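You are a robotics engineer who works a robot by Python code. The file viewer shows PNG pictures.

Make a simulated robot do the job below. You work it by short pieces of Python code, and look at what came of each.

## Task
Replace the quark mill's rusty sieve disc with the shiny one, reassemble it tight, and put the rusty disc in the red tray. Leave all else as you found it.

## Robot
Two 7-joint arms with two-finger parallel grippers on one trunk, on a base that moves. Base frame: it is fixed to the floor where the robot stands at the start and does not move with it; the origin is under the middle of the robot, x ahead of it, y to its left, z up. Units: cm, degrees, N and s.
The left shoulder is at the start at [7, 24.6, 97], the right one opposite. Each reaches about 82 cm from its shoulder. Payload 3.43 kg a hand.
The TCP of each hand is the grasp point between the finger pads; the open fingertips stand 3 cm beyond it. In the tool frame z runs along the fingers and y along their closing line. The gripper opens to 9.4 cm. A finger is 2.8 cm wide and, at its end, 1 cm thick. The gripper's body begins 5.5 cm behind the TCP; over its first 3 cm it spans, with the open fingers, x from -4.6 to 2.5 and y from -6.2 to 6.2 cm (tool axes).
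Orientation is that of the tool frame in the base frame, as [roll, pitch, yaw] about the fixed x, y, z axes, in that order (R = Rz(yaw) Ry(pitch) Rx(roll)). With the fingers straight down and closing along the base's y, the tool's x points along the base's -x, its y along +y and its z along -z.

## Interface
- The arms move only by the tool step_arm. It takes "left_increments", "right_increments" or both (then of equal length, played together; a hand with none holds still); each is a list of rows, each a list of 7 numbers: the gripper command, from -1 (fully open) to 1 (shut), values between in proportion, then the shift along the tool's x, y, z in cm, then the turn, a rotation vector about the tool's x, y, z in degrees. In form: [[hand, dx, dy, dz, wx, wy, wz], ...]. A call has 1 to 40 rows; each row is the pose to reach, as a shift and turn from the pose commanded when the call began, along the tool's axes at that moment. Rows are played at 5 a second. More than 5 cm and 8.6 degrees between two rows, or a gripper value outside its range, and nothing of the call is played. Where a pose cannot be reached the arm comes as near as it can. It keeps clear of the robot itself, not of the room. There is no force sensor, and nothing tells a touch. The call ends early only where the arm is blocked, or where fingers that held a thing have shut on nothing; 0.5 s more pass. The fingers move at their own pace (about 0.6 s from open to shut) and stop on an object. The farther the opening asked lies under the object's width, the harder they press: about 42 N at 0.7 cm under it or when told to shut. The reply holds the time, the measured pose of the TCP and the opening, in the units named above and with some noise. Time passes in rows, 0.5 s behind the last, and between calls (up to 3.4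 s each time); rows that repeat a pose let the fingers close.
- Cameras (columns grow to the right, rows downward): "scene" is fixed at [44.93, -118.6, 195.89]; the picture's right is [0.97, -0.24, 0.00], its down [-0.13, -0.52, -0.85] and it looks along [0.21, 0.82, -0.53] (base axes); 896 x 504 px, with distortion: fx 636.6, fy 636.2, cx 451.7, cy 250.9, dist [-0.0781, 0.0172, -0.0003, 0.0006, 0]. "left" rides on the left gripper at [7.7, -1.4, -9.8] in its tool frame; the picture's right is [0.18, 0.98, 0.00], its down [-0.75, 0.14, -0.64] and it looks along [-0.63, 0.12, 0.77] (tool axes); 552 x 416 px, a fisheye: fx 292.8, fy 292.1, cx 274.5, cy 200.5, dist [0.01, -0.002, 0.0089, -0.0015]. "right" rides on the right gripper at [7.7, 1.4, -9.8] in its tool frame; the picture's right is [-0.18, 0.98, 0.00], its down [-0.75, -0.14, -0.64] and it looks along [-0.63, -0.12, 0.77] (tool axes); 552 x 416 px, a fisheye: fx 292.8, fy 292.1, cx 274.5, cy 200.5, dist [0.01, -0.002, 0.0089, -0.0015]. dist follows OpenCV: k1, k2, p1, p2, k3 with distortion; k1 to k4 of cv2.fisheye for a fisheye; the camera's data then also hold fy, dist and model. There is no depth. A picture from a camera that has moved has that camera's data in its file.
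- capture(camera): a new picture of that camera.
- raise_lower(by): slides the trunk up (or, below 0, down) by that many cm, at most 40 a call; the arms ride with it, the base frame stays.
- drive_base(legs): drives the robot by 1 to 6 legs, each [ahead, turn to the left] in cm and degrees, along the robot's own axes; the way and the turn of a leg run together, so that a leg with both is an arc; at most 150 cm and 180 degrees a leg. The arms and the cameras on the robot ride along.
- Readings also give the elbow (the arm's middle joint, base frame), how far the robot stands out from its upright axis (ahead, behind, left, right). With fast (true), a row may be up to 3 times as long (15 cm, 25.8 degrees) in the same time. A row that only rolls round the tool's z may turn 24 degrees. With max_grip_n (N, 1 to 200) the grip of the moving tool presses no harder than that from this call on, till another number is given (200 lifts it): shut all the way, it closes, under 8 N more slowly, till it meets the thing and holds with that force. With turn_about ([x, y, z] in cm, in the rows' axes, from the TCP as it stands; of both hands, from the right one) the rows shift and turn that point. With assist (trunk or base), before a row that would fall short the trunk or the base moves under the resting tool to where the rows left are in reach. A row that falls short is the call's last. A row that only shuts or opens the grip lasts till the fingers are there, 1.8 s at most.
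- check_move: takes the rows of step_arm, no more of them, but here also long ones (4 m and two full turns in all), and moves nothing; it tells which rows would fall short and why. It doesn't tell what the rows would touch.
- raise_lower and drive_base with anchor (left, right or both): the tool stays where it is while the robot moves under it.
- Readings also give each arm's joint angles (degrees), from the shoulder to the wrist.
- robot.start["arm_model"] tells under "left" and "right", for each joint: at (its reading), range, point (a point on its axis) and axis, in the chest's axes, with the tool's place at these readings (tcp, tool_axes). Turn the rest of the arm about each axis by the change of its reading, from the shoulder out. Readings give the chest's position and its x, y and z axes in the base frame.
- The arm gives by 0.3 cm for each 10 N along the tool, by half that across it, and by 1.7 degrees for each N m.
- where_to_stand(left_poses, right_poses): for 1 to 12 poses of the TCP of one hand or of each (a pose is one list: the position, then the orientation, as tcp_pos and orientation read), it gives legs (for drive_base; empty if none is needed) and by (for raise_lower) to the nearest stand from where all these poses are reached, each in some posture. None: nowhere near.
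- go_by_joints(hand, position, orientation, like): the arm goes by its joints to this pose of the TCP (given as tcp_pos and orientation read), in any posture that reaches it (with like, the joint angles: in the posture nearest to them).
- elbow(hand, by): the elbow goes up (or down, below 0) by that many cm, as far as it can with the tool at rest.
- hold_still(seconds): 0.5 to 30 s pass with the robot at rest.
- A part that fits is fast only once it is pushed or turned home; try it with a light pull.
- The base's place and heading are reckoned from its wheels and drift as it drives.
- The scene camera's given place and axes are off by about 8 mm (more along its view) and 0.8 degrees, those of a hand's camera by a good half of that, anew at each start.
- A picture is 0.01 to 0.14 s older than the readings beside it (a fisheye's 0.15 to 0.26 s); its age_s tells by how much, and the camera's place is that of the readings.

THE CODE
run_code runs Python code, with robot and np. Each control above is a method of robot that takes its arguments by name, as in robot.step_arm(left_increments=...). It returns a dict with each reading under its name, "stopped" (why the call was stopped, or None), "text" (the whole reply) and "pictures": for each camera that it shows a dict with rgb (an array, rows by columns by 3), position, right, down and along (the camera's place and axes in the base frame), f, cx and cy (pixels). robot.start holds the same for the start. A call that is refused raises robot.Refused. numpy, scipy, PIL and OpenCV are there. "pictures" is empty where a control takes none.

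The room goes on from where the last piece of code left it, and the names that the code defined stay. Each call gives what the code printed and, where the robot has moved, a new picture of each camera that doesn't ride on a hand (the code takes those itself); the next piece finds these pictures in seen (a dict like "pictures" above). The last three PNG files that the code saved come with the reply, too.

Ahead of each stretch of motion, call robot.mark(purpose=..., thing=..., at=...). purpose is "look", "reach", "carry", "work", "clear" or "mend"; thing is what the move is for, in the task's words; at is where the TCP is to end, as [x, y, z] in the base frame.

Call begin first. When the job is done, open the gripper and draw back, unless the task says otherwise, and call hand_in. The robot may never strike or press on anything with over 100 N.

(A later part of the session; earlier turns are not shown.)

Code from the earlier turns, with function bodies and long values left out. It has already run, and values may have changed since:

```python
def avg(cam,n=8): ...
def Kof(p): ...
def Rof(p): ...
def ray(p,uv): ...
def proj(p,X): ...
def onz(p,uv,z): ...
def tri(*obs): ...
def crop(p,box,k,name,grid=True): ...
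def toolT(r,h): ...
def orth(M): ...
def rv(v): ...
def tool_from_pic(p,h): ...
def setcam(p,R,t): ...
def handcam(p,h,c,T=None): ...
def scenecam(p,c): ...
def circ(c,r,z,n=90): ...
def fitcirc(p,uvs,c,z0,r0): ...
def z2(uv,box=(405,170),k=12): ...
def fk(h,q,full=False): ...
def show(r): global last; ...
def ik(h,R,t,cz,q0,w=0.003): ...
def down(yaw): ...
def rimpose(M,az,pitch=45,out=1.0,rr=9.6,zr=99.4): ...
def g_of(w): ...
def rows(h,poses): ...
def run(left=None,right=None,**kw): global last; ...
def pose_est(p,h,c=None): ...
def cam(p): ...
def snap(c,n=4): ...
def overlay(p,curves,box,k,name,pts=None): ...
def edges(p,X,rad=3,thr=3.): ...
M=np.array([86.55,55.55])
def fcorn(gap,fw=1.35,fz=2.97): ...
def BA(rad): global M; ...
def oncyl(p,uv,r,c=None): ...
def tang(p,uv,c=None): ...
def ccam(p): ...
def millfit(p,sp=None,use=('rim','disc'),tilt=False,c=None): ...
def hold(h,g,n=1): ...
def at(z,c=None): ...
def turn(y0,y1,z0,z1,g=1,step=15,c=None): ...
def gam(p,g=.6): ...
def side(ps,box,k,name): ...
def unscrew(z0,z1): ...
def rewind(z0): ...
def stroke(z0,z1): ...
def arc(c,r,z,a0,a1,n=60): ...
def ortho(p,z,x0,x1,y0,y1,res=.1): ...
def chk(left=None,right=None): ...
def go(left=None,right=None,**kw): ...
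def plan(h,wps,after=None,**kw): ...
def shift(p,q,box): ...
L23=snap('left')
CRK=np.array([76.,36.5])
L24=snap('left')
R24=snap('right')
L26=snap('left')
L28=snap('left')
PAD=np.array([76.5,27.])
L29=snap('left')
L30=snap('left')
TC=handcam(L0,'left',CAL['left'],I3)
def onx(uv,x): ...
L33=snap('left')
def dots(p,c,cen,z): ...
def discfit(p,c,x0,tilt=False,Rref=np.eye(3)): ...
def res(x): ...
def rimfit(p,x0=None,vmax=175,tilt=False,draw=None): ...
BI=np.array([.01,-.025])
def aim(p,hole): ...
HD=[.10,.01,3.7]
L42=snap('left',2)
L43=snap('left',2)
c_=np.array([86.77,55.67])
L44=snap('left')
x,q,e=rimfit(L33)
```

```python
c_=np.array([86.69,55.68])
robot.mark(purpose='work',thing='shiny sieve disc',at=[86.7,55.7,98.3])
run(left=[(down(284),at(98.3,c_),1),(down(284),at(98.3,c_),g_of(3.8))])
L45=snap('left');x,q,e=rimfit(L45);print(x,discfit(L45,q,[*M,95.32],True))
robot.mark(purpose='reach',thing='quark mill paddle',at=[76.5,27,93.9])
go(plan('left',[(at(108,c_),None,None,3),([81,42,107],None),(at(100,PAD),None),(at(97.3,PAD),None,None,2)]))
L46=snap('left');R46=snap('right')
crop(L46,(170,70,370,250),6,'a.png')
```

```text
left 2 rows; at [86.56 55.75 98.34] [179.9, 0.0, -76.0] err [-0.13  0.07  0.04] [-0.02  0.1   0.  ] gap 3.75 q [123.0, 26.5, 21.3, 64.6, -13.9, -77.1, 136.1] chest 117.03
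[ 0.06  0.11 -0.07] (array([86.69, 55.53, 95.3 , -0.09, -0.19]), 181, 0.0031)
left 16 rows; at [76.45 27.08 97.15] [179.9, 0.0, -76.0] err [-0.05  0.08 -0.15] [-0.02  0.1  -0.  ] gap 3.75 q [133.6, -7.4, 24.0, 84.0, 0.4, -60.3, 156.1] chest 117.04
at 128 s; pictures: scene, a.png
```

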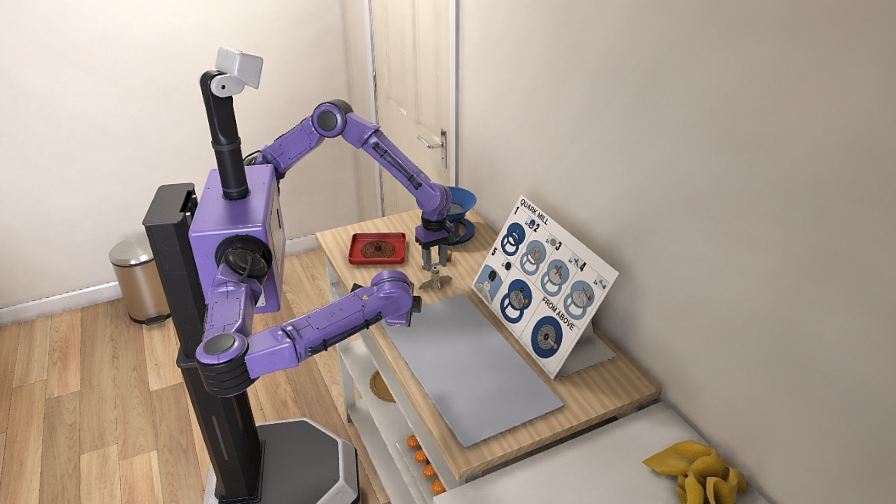

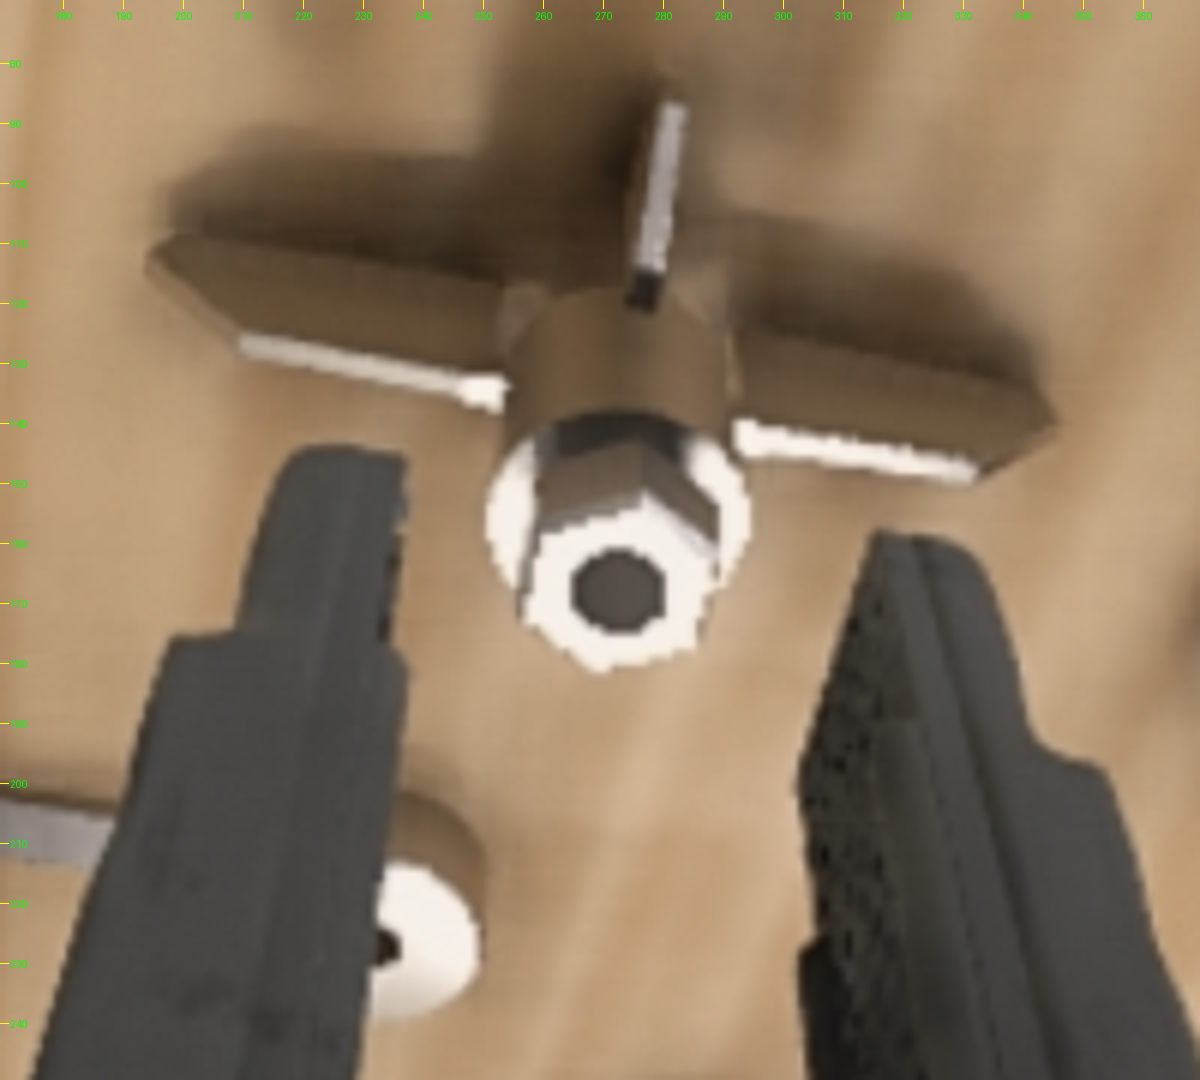

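```python
h=onz(ccam(L46),(272.5,168.2),93.85);print(h)
c_=h[:2]-(down(284)@np.array([-.12,0,0]))[:2];print(c_)
run(left=plan('left',[(at(93.92,c_),None,None,1.3)],blend=1.5))
run(left=hold('left',1))
L47=snap('left')
robot.mark(purpose='carry',thing='quark mill paddle',at=[86.8,55.45,101.2])
go(plan('left',[(at(99,c_),None,None,2.2),([80,38,109.5],None),(at(110.8,[86.8,55.45]),None),(at(110.0,[86.8,55.45]),None,None,1)]))
L48=snap('left');R48=snap('right')
side([L30,L48],(165,80,365,240),4,'a.png');crop(L48,(165,80,365,240),8,'b.png');crop(L30,(165,80,365,240),8,'c.png')
```

```text
[76.48 26.95 93.85]
[76.51 26.83]
left 5 rows; at [76.29 26.66 93.84] [179.9, 0.0, -76.0] err [-0.22 -0.17 -0.08] [-0.02  0.1   0.  ] gap 3.75 q [129.8, -9.4, 22.6, 82.9, -0.5, -56.3, 155.1] chest 117.04
left 1 rows; at [76.28 26.78 93.9 ] [-180.0, 0.0, -76.0] err [-0.23 -0.05 -0.02] [ 0. -0.  0.] gap 2.3 q [129.9, -9.4, 22.6, 83.2, -0.6, -56.1, 155.1] chest 117.04
left 15 rows; at [ 86.65  55.66 109.9 ] [179.9, 0.0, -76.0] err [-0.15  0.21 -0.1 ] [-0.02  0.1  -0.  ] gap 2.3 q [133.8, 20.0, 13.4, 59.4, 3.2, -91.8, 136.1] chest 117.02
at 133 s; pictures: scene, a.png, b.png, c.png
```

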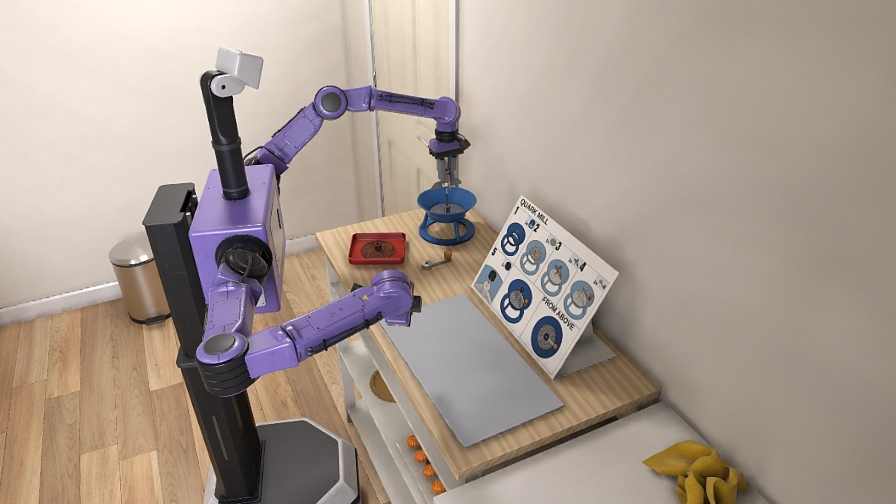

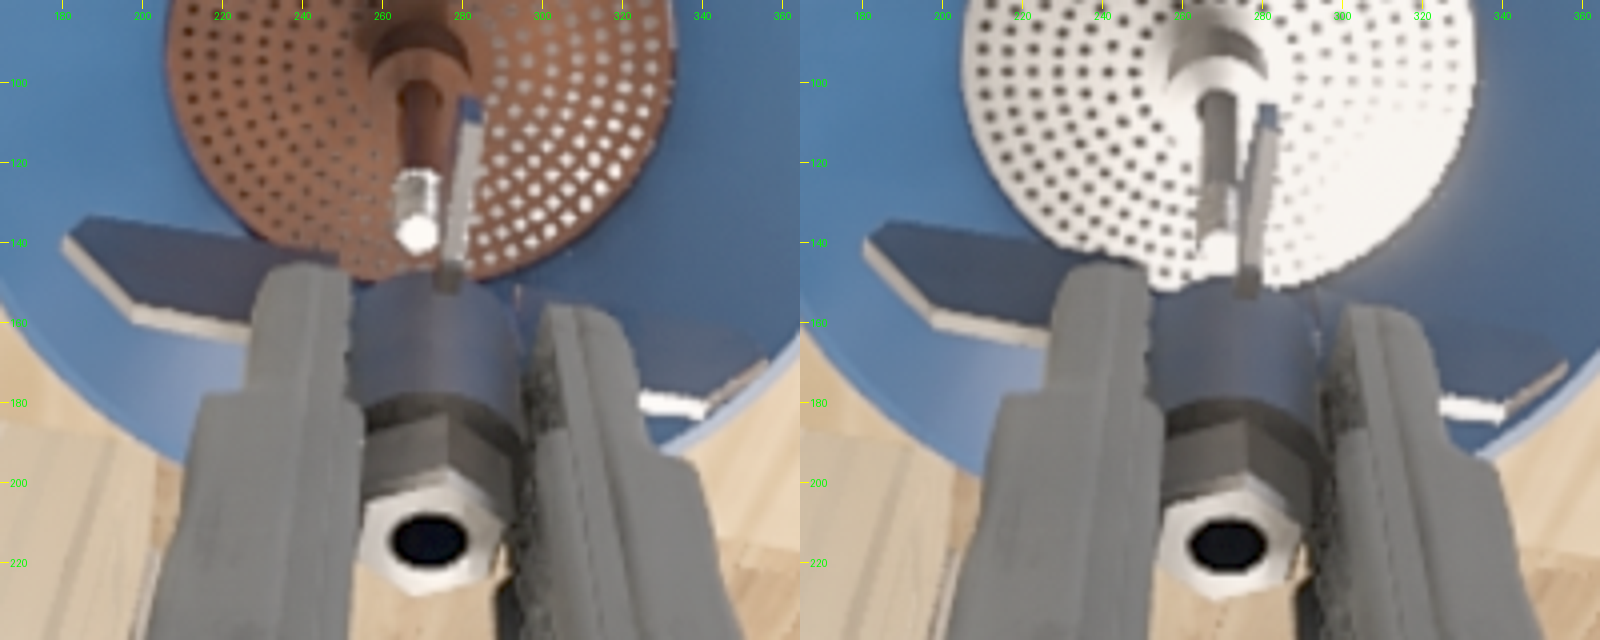

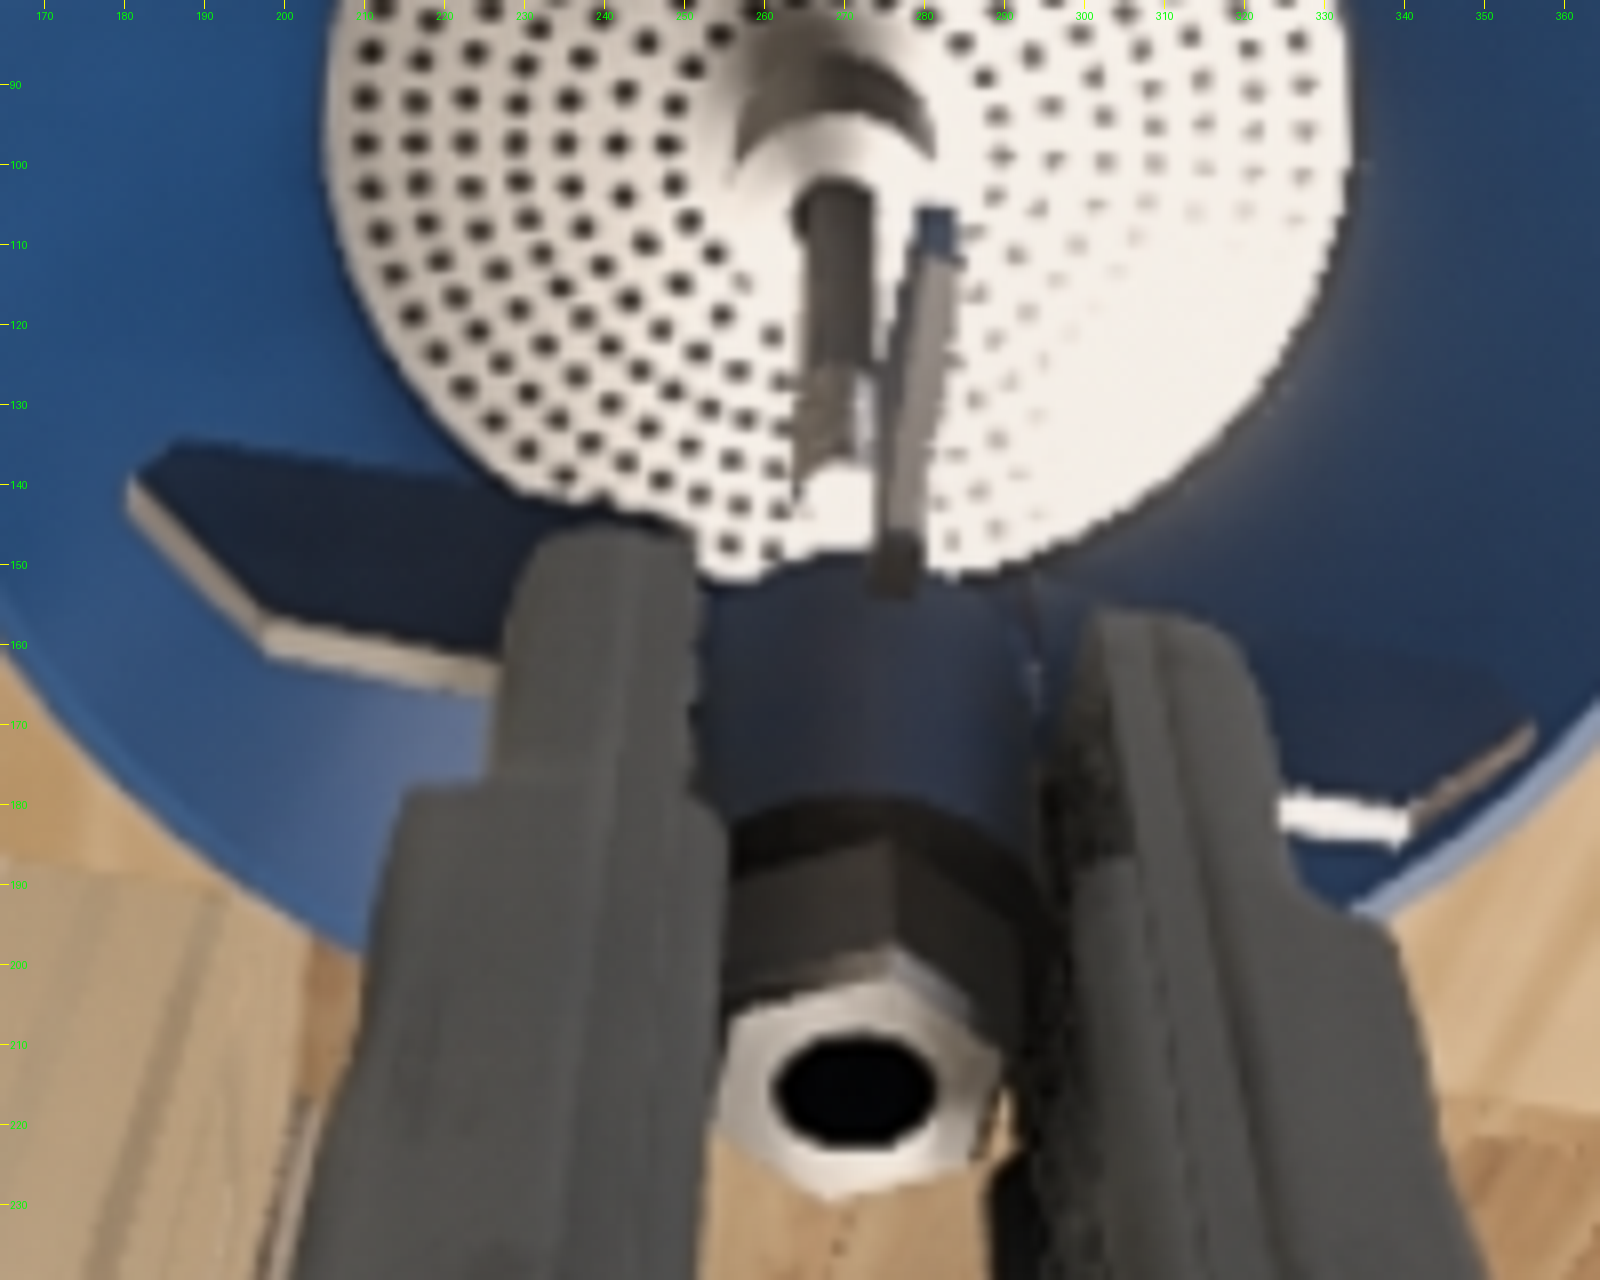

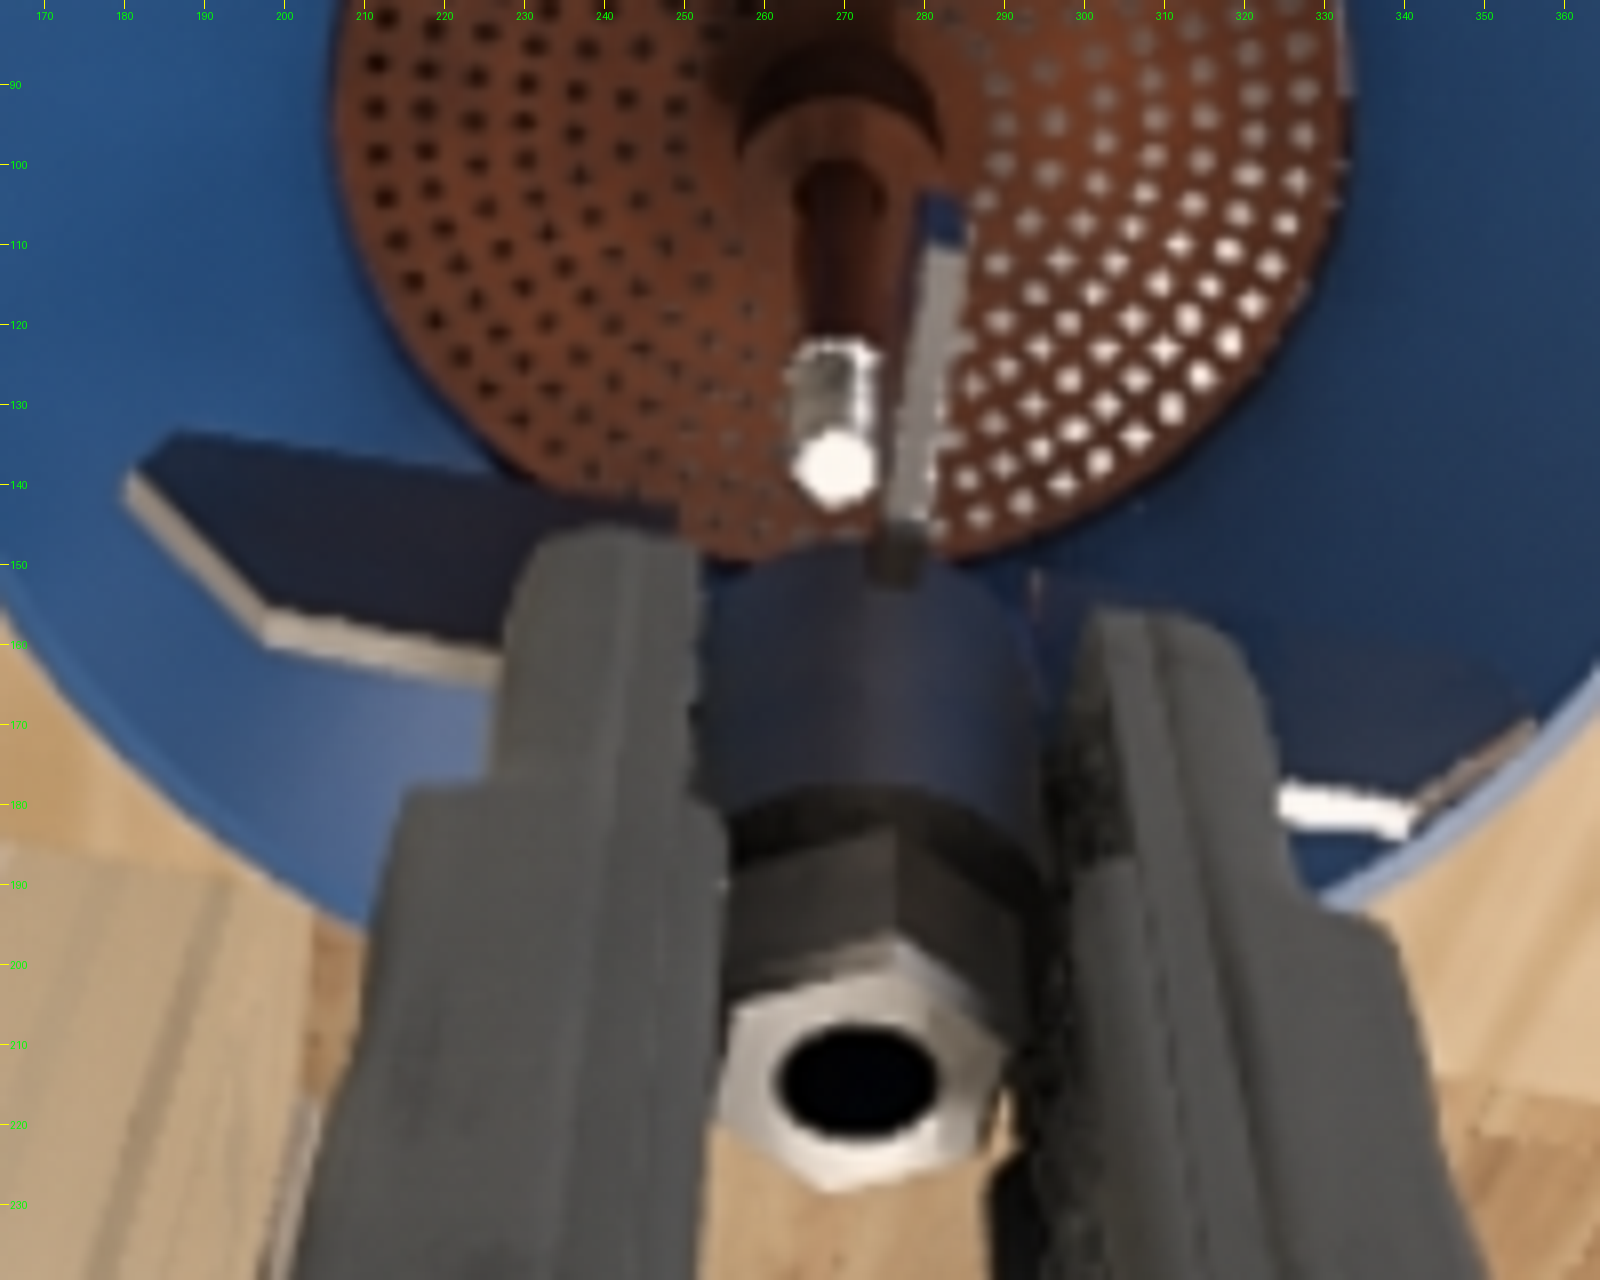

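```python
x,q,e=rimfit(L29);R,t=L29['cmd'];print('old axis in tool',R.T@(np.r_[M+BI,97.35]+x-t))
HP=[-.24,.01,4.0]
g=aim(L48,HP)
c_=(g[:2]+(M+BI+[.17,0]-(down(284)@HP)[:2]))/2;print(g,c_)
run(left=plan('left',[(at(107.35,c_),None,None,1.0)],blend=1.5))
L49=snap('left',2);g=aim(L49,HP)
```

```text
old axis in tool [-0.16 -0.06  4.  ]
mill [0.29 0.   0.13] 0.013 tip-hole [ 0.18 -0.16 -2.59]
[ 86.98  55.29 107.41] [86.92 55.29]
left 5 rows; at [ 86.8   55.37 107.37] [179.9, 0.0, -76.0] err [-0.12  0.08  0.02] [-0.02  0.1   0.  ] gap 2.3 q [131.8, 19.8, 12.9, 60.6, 1.9, -87.6, 134.6] chest 117.02
mill [0.08 0.06 0.04] 0.001 tip-hole [-0.15  0.06 -0.03]
at 135 s; pictures: scene
```

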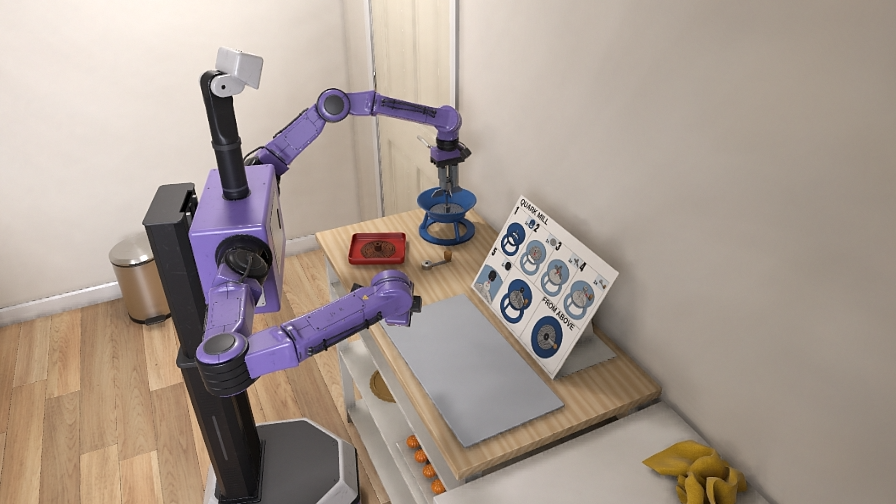

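```python
c_=np.array([86.80,55.335])
run(left=[(down(284),at(z,c_),1) for z in (107.35,107.1,106.8,106.5)])
L50=snap('left',2);g=aim(L50,HP);print(shift(L48,L50,(258,203,286,228)))
```

```text
left 4 rows; at [ 86.76  55.48 106.45] [179.9, 0.0, -75.9] err [-0.04  0.14 -0.05] [-0.02  0.1   0.1 ] gap 2.3 q [131.6, 19.9, 12.6, 61.6, 1.3, -86.0, 134.1] chest 117.02
mill [0.1  0.07 0.02] 0.011 tip-hole [-0.01  0.02  0.8 ]
[ 0.06 -0.15]
at 136 s; pictures: scene
```

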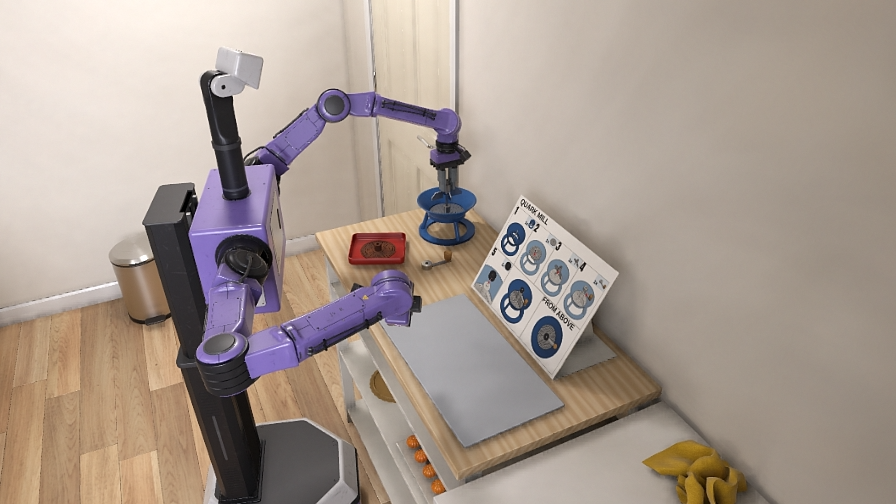

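```python
c_=np.array([86.78,55.38])
run(left=plan('left',[(at(102.1,c_),None,None,1.2),(at(101.15,c_),None,None,.5)],blend=1.5))
L51=snap('left');g=aim(L51,HP)
side([L29,L51],(165,90,365,270),4,'a.png')
```

```text
left 8 rows; at [ 86.62  55.48 101.16] [-180.0, 0.0, -76.0] err [-0.16  0.1   0.01] [ 0. -0.  0.] gap 2.3 q [127.6, 20.9, 12.7, 64.2, -2.9, -78.0, 131.9] chest 117.05
mill [ 0.08  0.08 -0.21] 0.003 tip-hole [-0.01 -0.01  5.92]
at 138 s; pictures: scene, a.png
```

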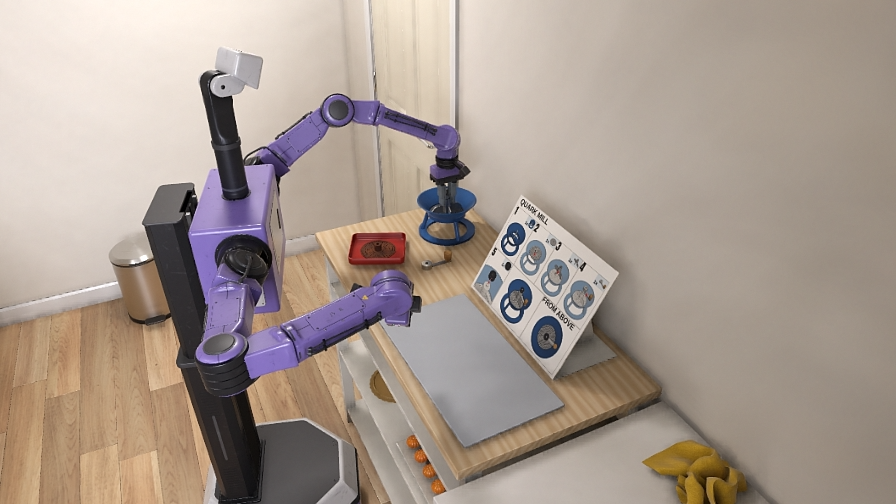

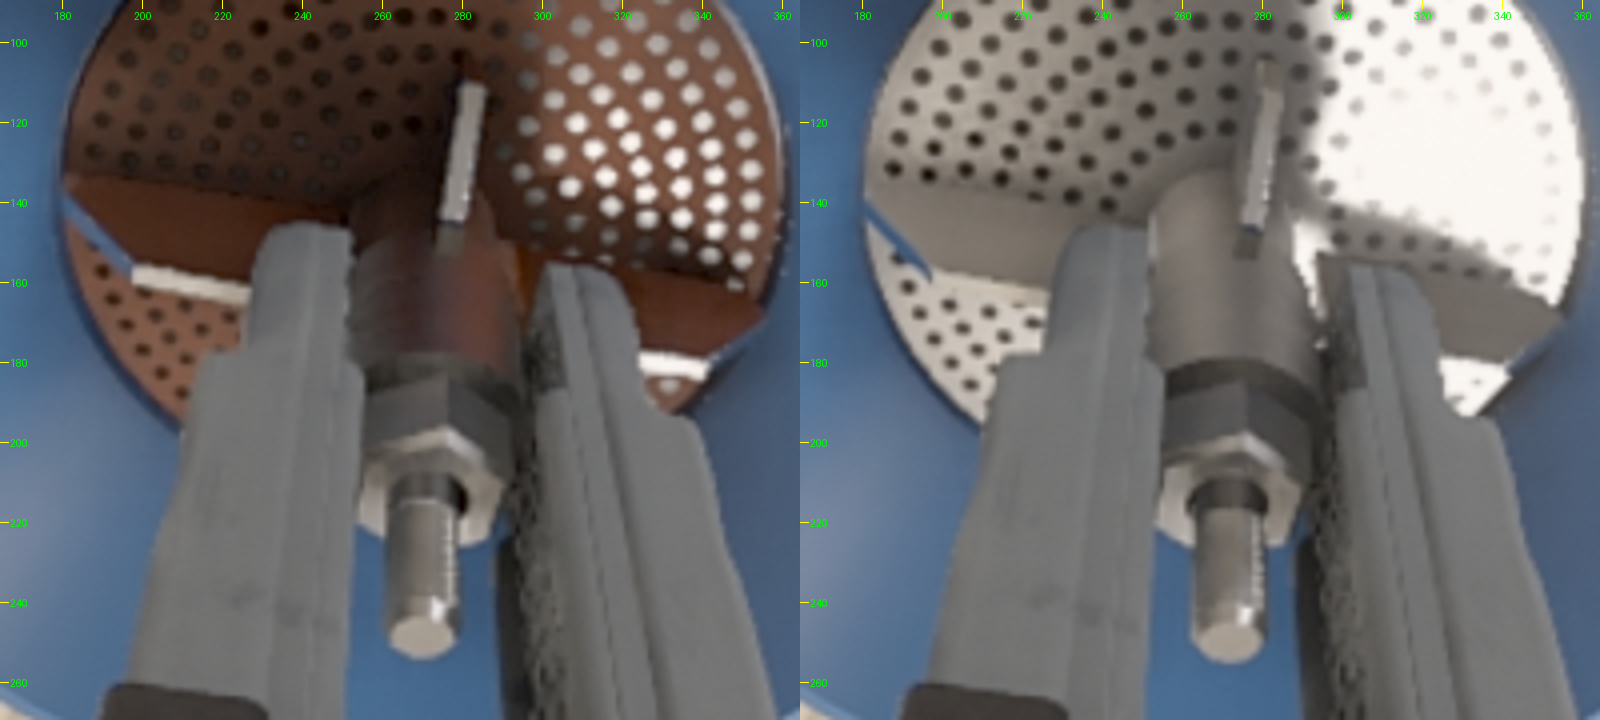

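```python
robot.mark(purpose='clear',thing='quark mill paddle',at=[86.8,55.4,108])
run(left=hold('left',g_of(4.4)))
L52=snap('left')
robot.mark(purpose='reach',thing='quark mill crank',at=[76,36.5,91.4])
go(plan('left',[(at(108,c_),None,None,3),([79,42,106],None),(at(97,CRK),None),(at(94,CRK),None,None,2)]))
L53=snap('left')
side([L28,L52],(165,90,365,270),4,'a.png');crop(L53,(90,70,340,230),5,'b.png')
```

```text
left 1 rows; at [ 86.6   55.49 101.01] [-180.0, 0.0, -76.0] err [-0.18  0.11 -0.14] [ 0. -0.  0.] gap 4.4 q [127.7, 20.9, 12.5, 64.7, -3.2, -77.4, 131.8] chest 117.04
left 14 rows; at [75.79 36.55 93.75] [-180.0, 0.0, -76.0] err [-0.21  0.05 -0.25] [ 0. -0. -0.] gap 4.4 q [134.5, 2.5, 17.4, 94.8, -7.6, -50.3, 147.4] chest 117.01
at 142 s; pictures: scene, a.png, b.png
```

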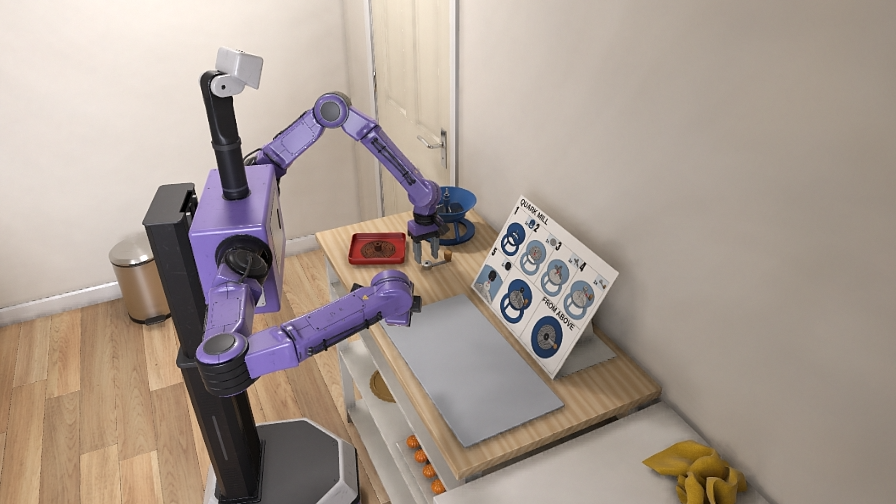

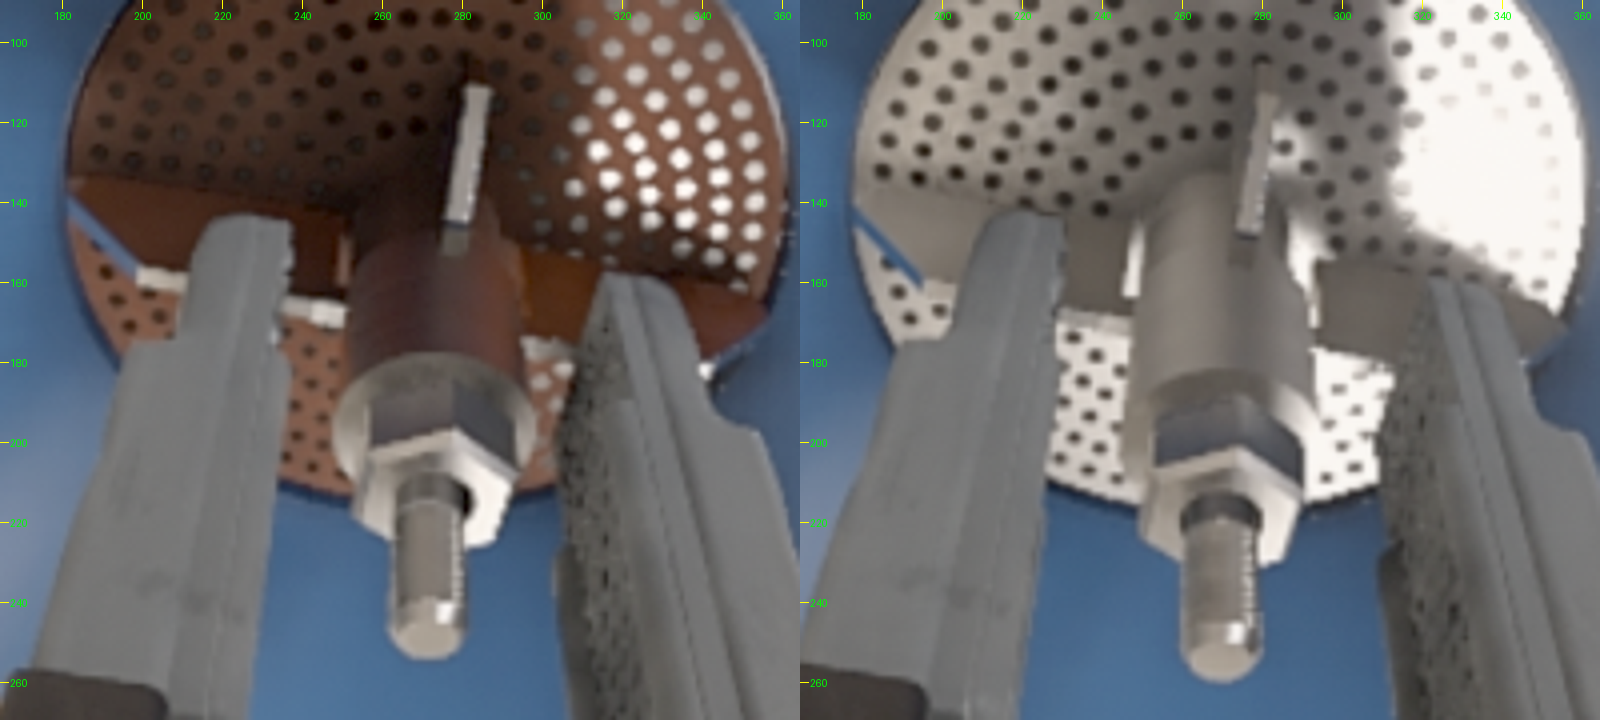

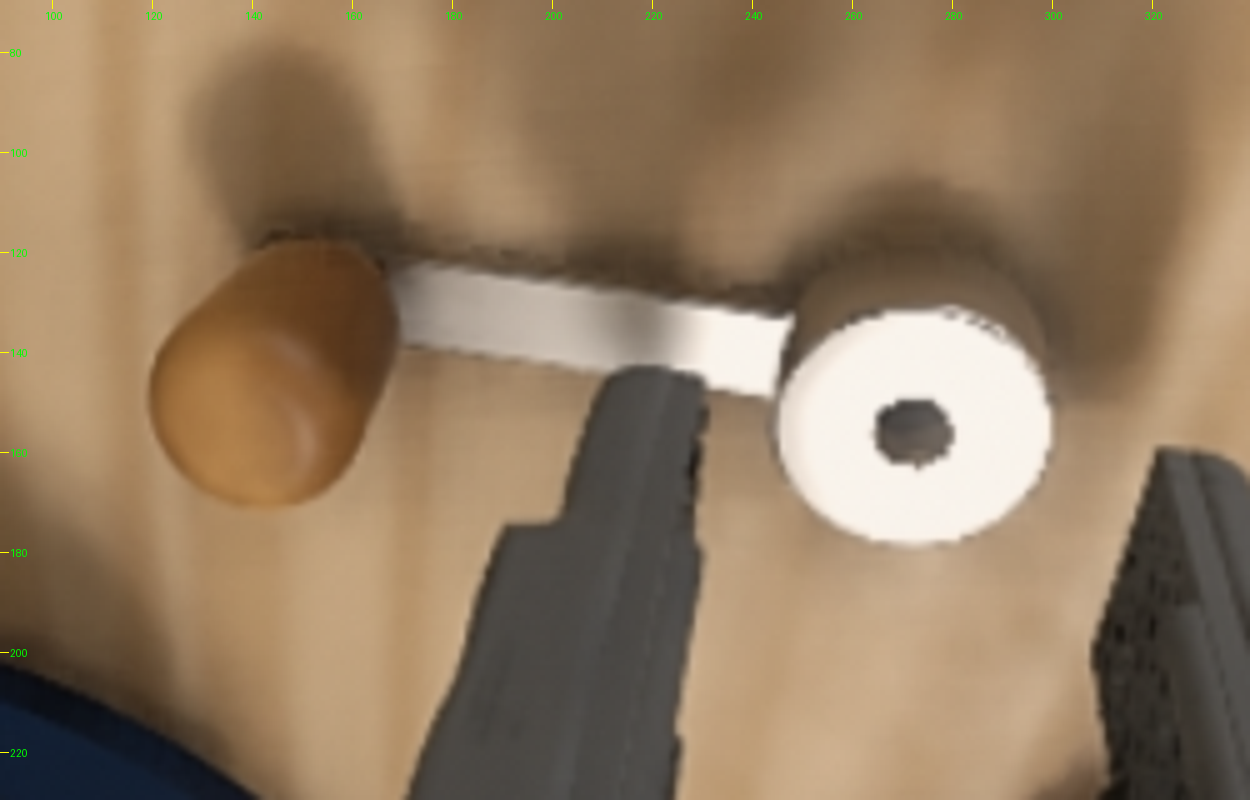

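```python
print(onz(ccam(L53),(272.2,155.8),89.5),onz(ccam(L26),(271.7,184.8),89.4))
c_=np.array([75.97,36.47])
run(left=plan('left',[(at(91.42,c_),None,None,1.1)],blend=1.5))
run(left=hold('left',1))
L54=snap('left')
robot.mark(purpose='carry',thing='quark mill crank',at=[86.75,55.55,103.7])
go(plan('left',[(at(96,c_),None,None,2.2),([79.5,42,108],None),(at(109,[86.76,55.58]),None),(at(107.7,[86.76,55.58]),None,None,1)]))
L55=snap('left');R55=snap('right')
side([L24,L55],(90,100,320,220),4,'a.png');crop(gam(L55),(225,100,325,220),9,'b.png');side([R24,R55],(450,0,552,90),8,'c.png')
```

```text
[76.05 36.33 89.5 ] [76.03 36.47 89.4 ]
left 4 rows; at [75.74 36.46 91.46] [-179.9, -0.1, -76.1] err [-0.23 -0.01  0.04] [-0.07 -0.12 -0.1 ] gap 4.42 q [131.2, 2.1, 17.4, 94.1, -10.0, -47.4, 147.7] chest 116.99
left 1 rows; at [75.79 36.47 91.48] [-179.8, -0.1, -76.1] err [-0.18  0.    0.06] [-0.05 -0.22 -0.1 ] gap 3.11 q [131.2, 2.1, 17.3, 94.1, -10.1, -47.3, 147.7] chest 116.87
left 14 rows; at [ 86.7   55.55 107.79] [-179.9, 0.0, -76.1] err [-0.06 -0.03  0.09] [ 0.02 -0.1  -0.1 ] gap 3.11 q [132.6, 20.5, 13.3, 61.1, 1.2, -88.0, 134.9] chest 116.9
at 147 s; pictures: scene, a.png, b.png, c.png
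```

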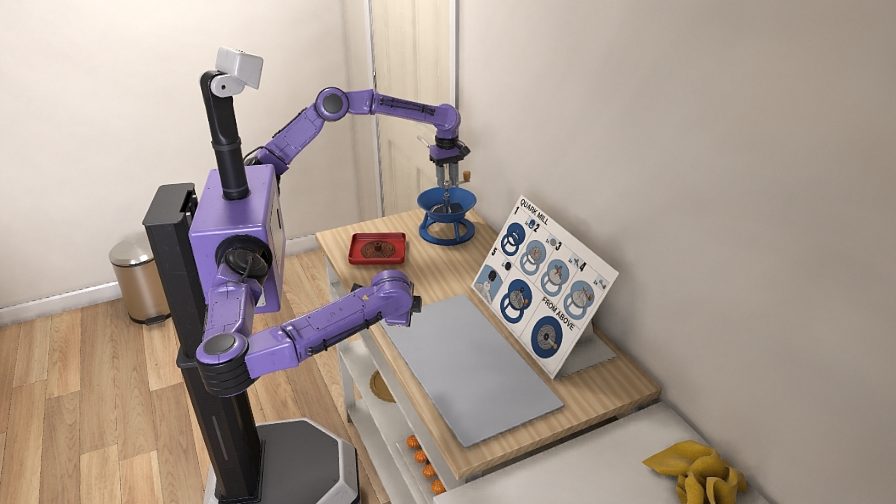

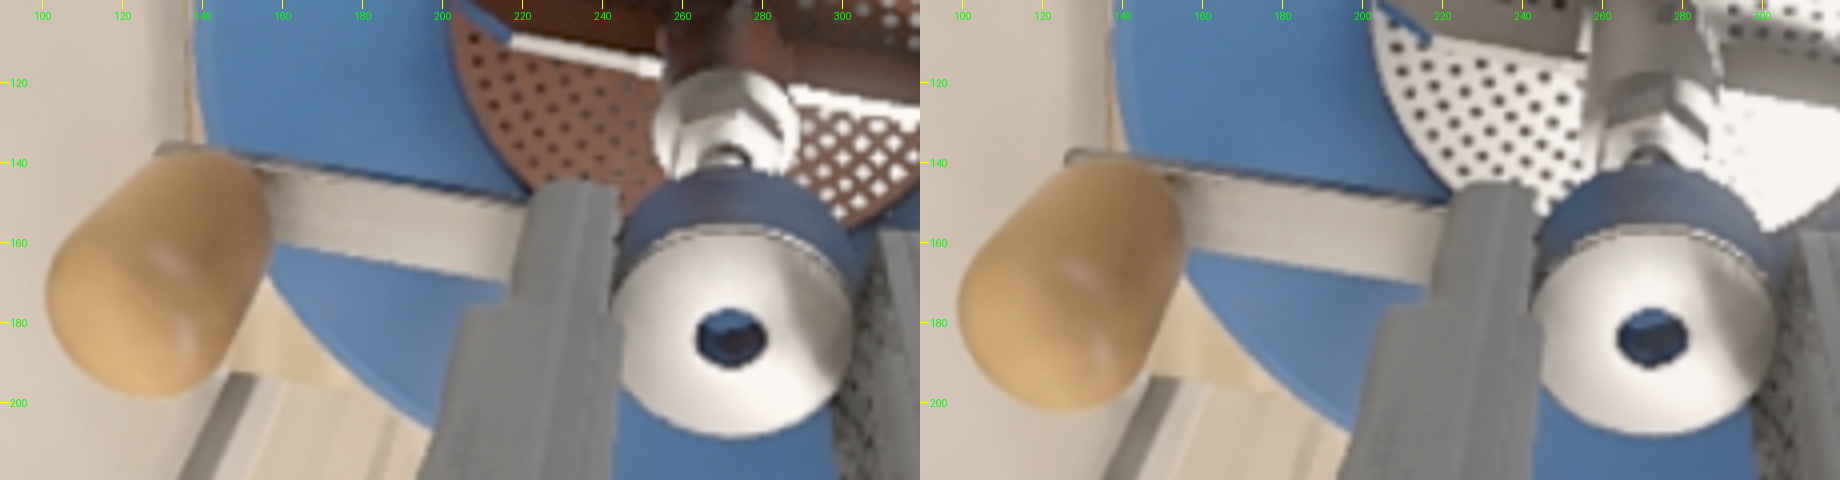

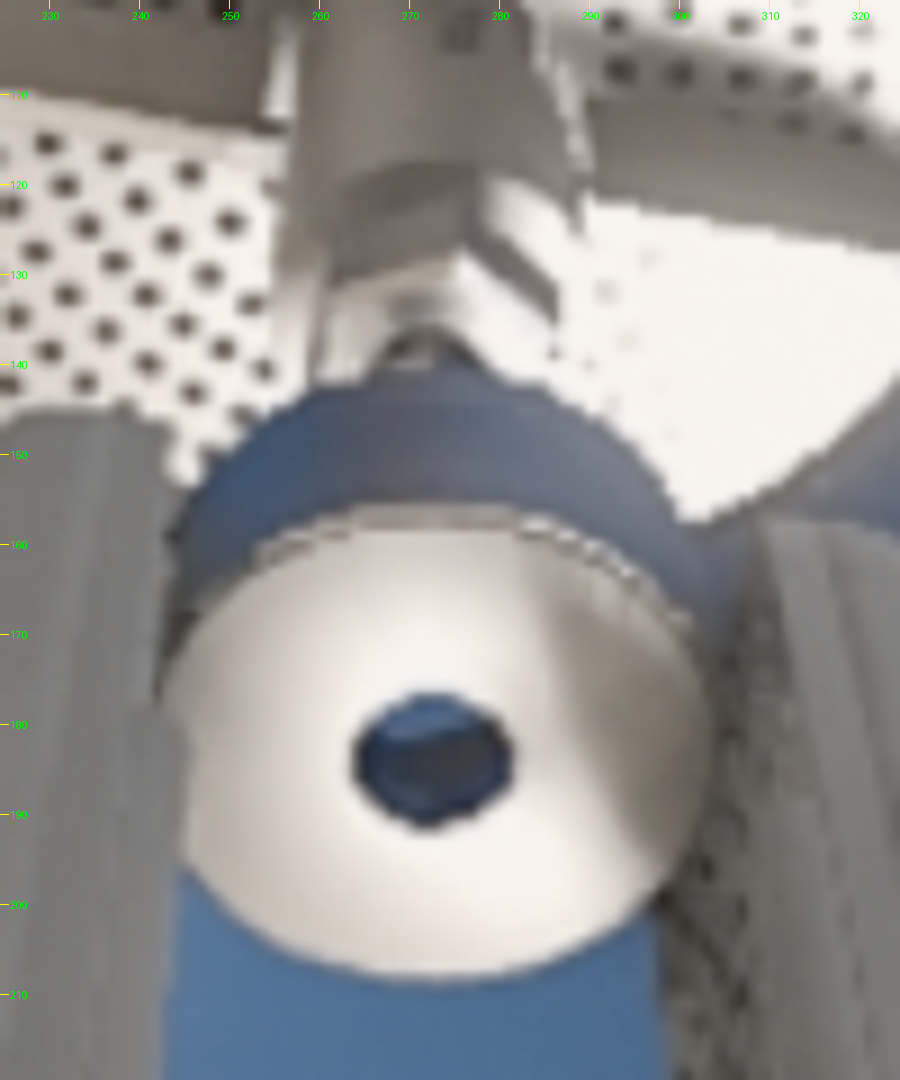

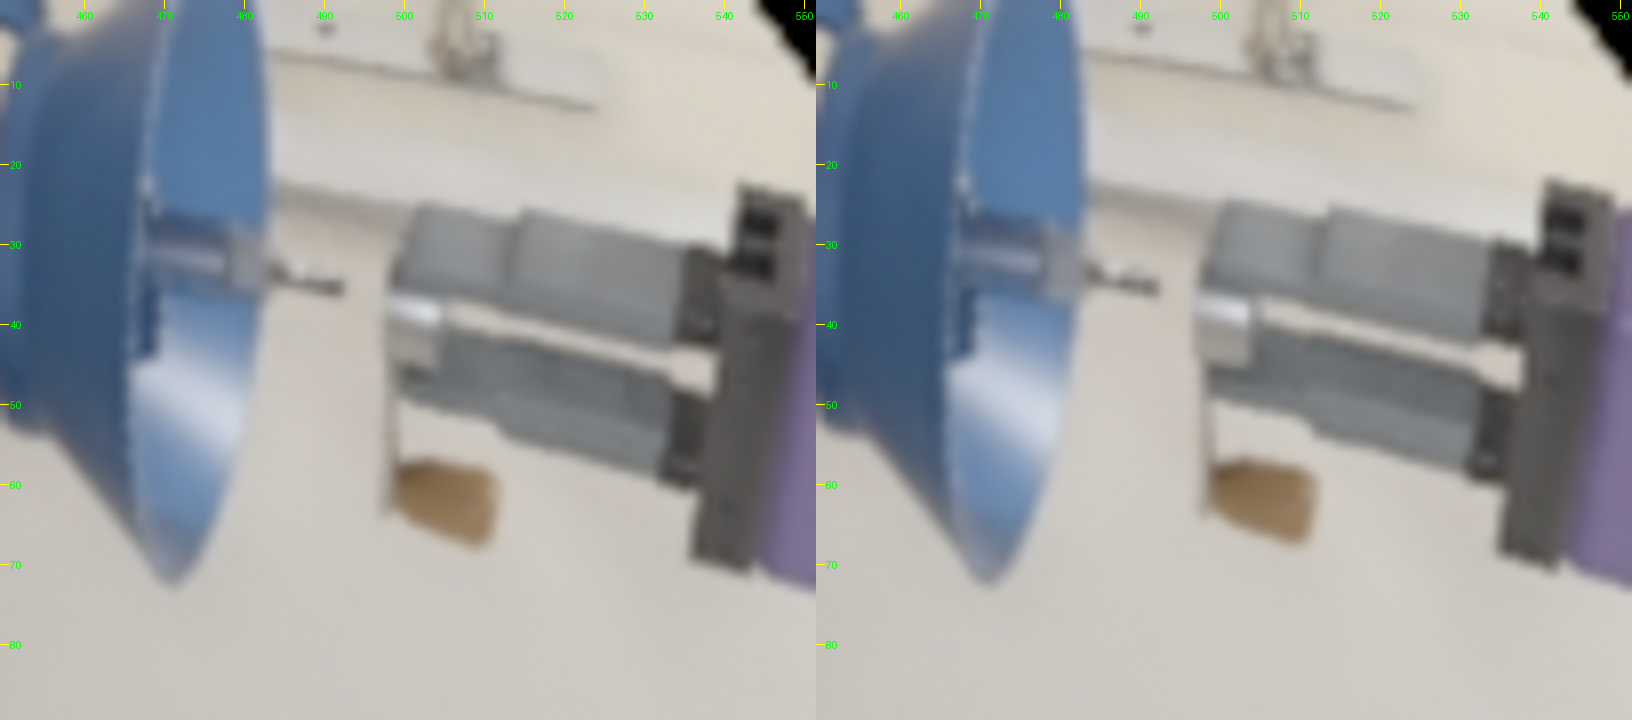

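```python
x,q,e=rimfit(L23);R,t=L23['cmd'];print('old axis in tool',R.T@(np.r_[M+BI,101.72]+x-t))
hc=onz(TC,(272.5,183.9),2.03);print(hc)
HC=[hc[0],hc[1],2.45]
g=aim(L55,HC)
c_=(g[:2]+2*(M+BI+[.12,.04]-(down(284)@HC)[:2]))/3;print(g,c_)
run(left=plan('left',[(at(105.85,c_),None,None,.8)],blend=1.5))
L56=snap('left',2);g=aim(L56,HC)
```

```text
old axis in tool [ 0.06 -0.07  2.01]
[0.06 0.02 2.03]
mill [ 0.08  0.06 -0.21] 0.011 tip-hole [-0.05  0.07 -2.18]
[ 86.71  55.65 105.52] [86.74 55.63]
left 4 rows; at [ 86.57  55.58 105.93] [-180.0, 0.0, -76.1] err [-0.17 -0.05  0.08] [ 0.  -0.  -0.1] gap 3.11 q [131.5, 20.6, 12.8, 62.5, 0.0, -84.8, 133.7] chest 116.9
mill [-0.    0.07 -0.25] 0.001 tip-hole [-0.11  0.02 -0.37]
at 148 s; pictures: scene
```

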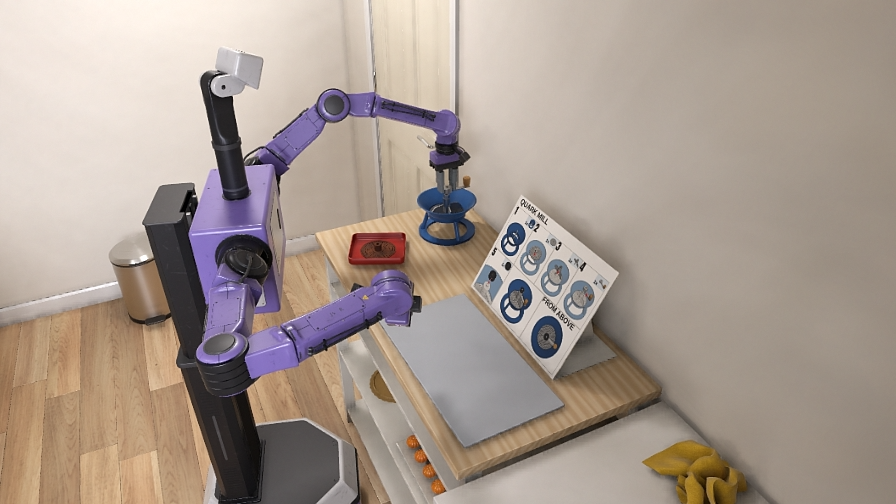

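```python
c_=np.array([86.68,55.645])
run(left=[(down(284),at(z,c_),1) for z in (105.6,105.3,105.0,104.75)])
L57=snap('left',2);g=aim(L57,HC);side([L56,L57],(215,110,330,230),6,'a.png')
```

```text
left 4 rows; at [ 86.63  55.75 104.81] [-179.9, 0.0, -76.1] err [-0.05  0.1   0.06] [ 0.02 -0.1  -0.1 ] gap 3.11 q [130.9, 20.6, 12.4, 63.4, -0.6, -82.8, 133.1] chest 117.0
mill [ 0.06  0.1  -0.1 ] 0.01 tip-hole [0.01 0.04 0.88]
at 149 s; pictures: scene, a.png
```

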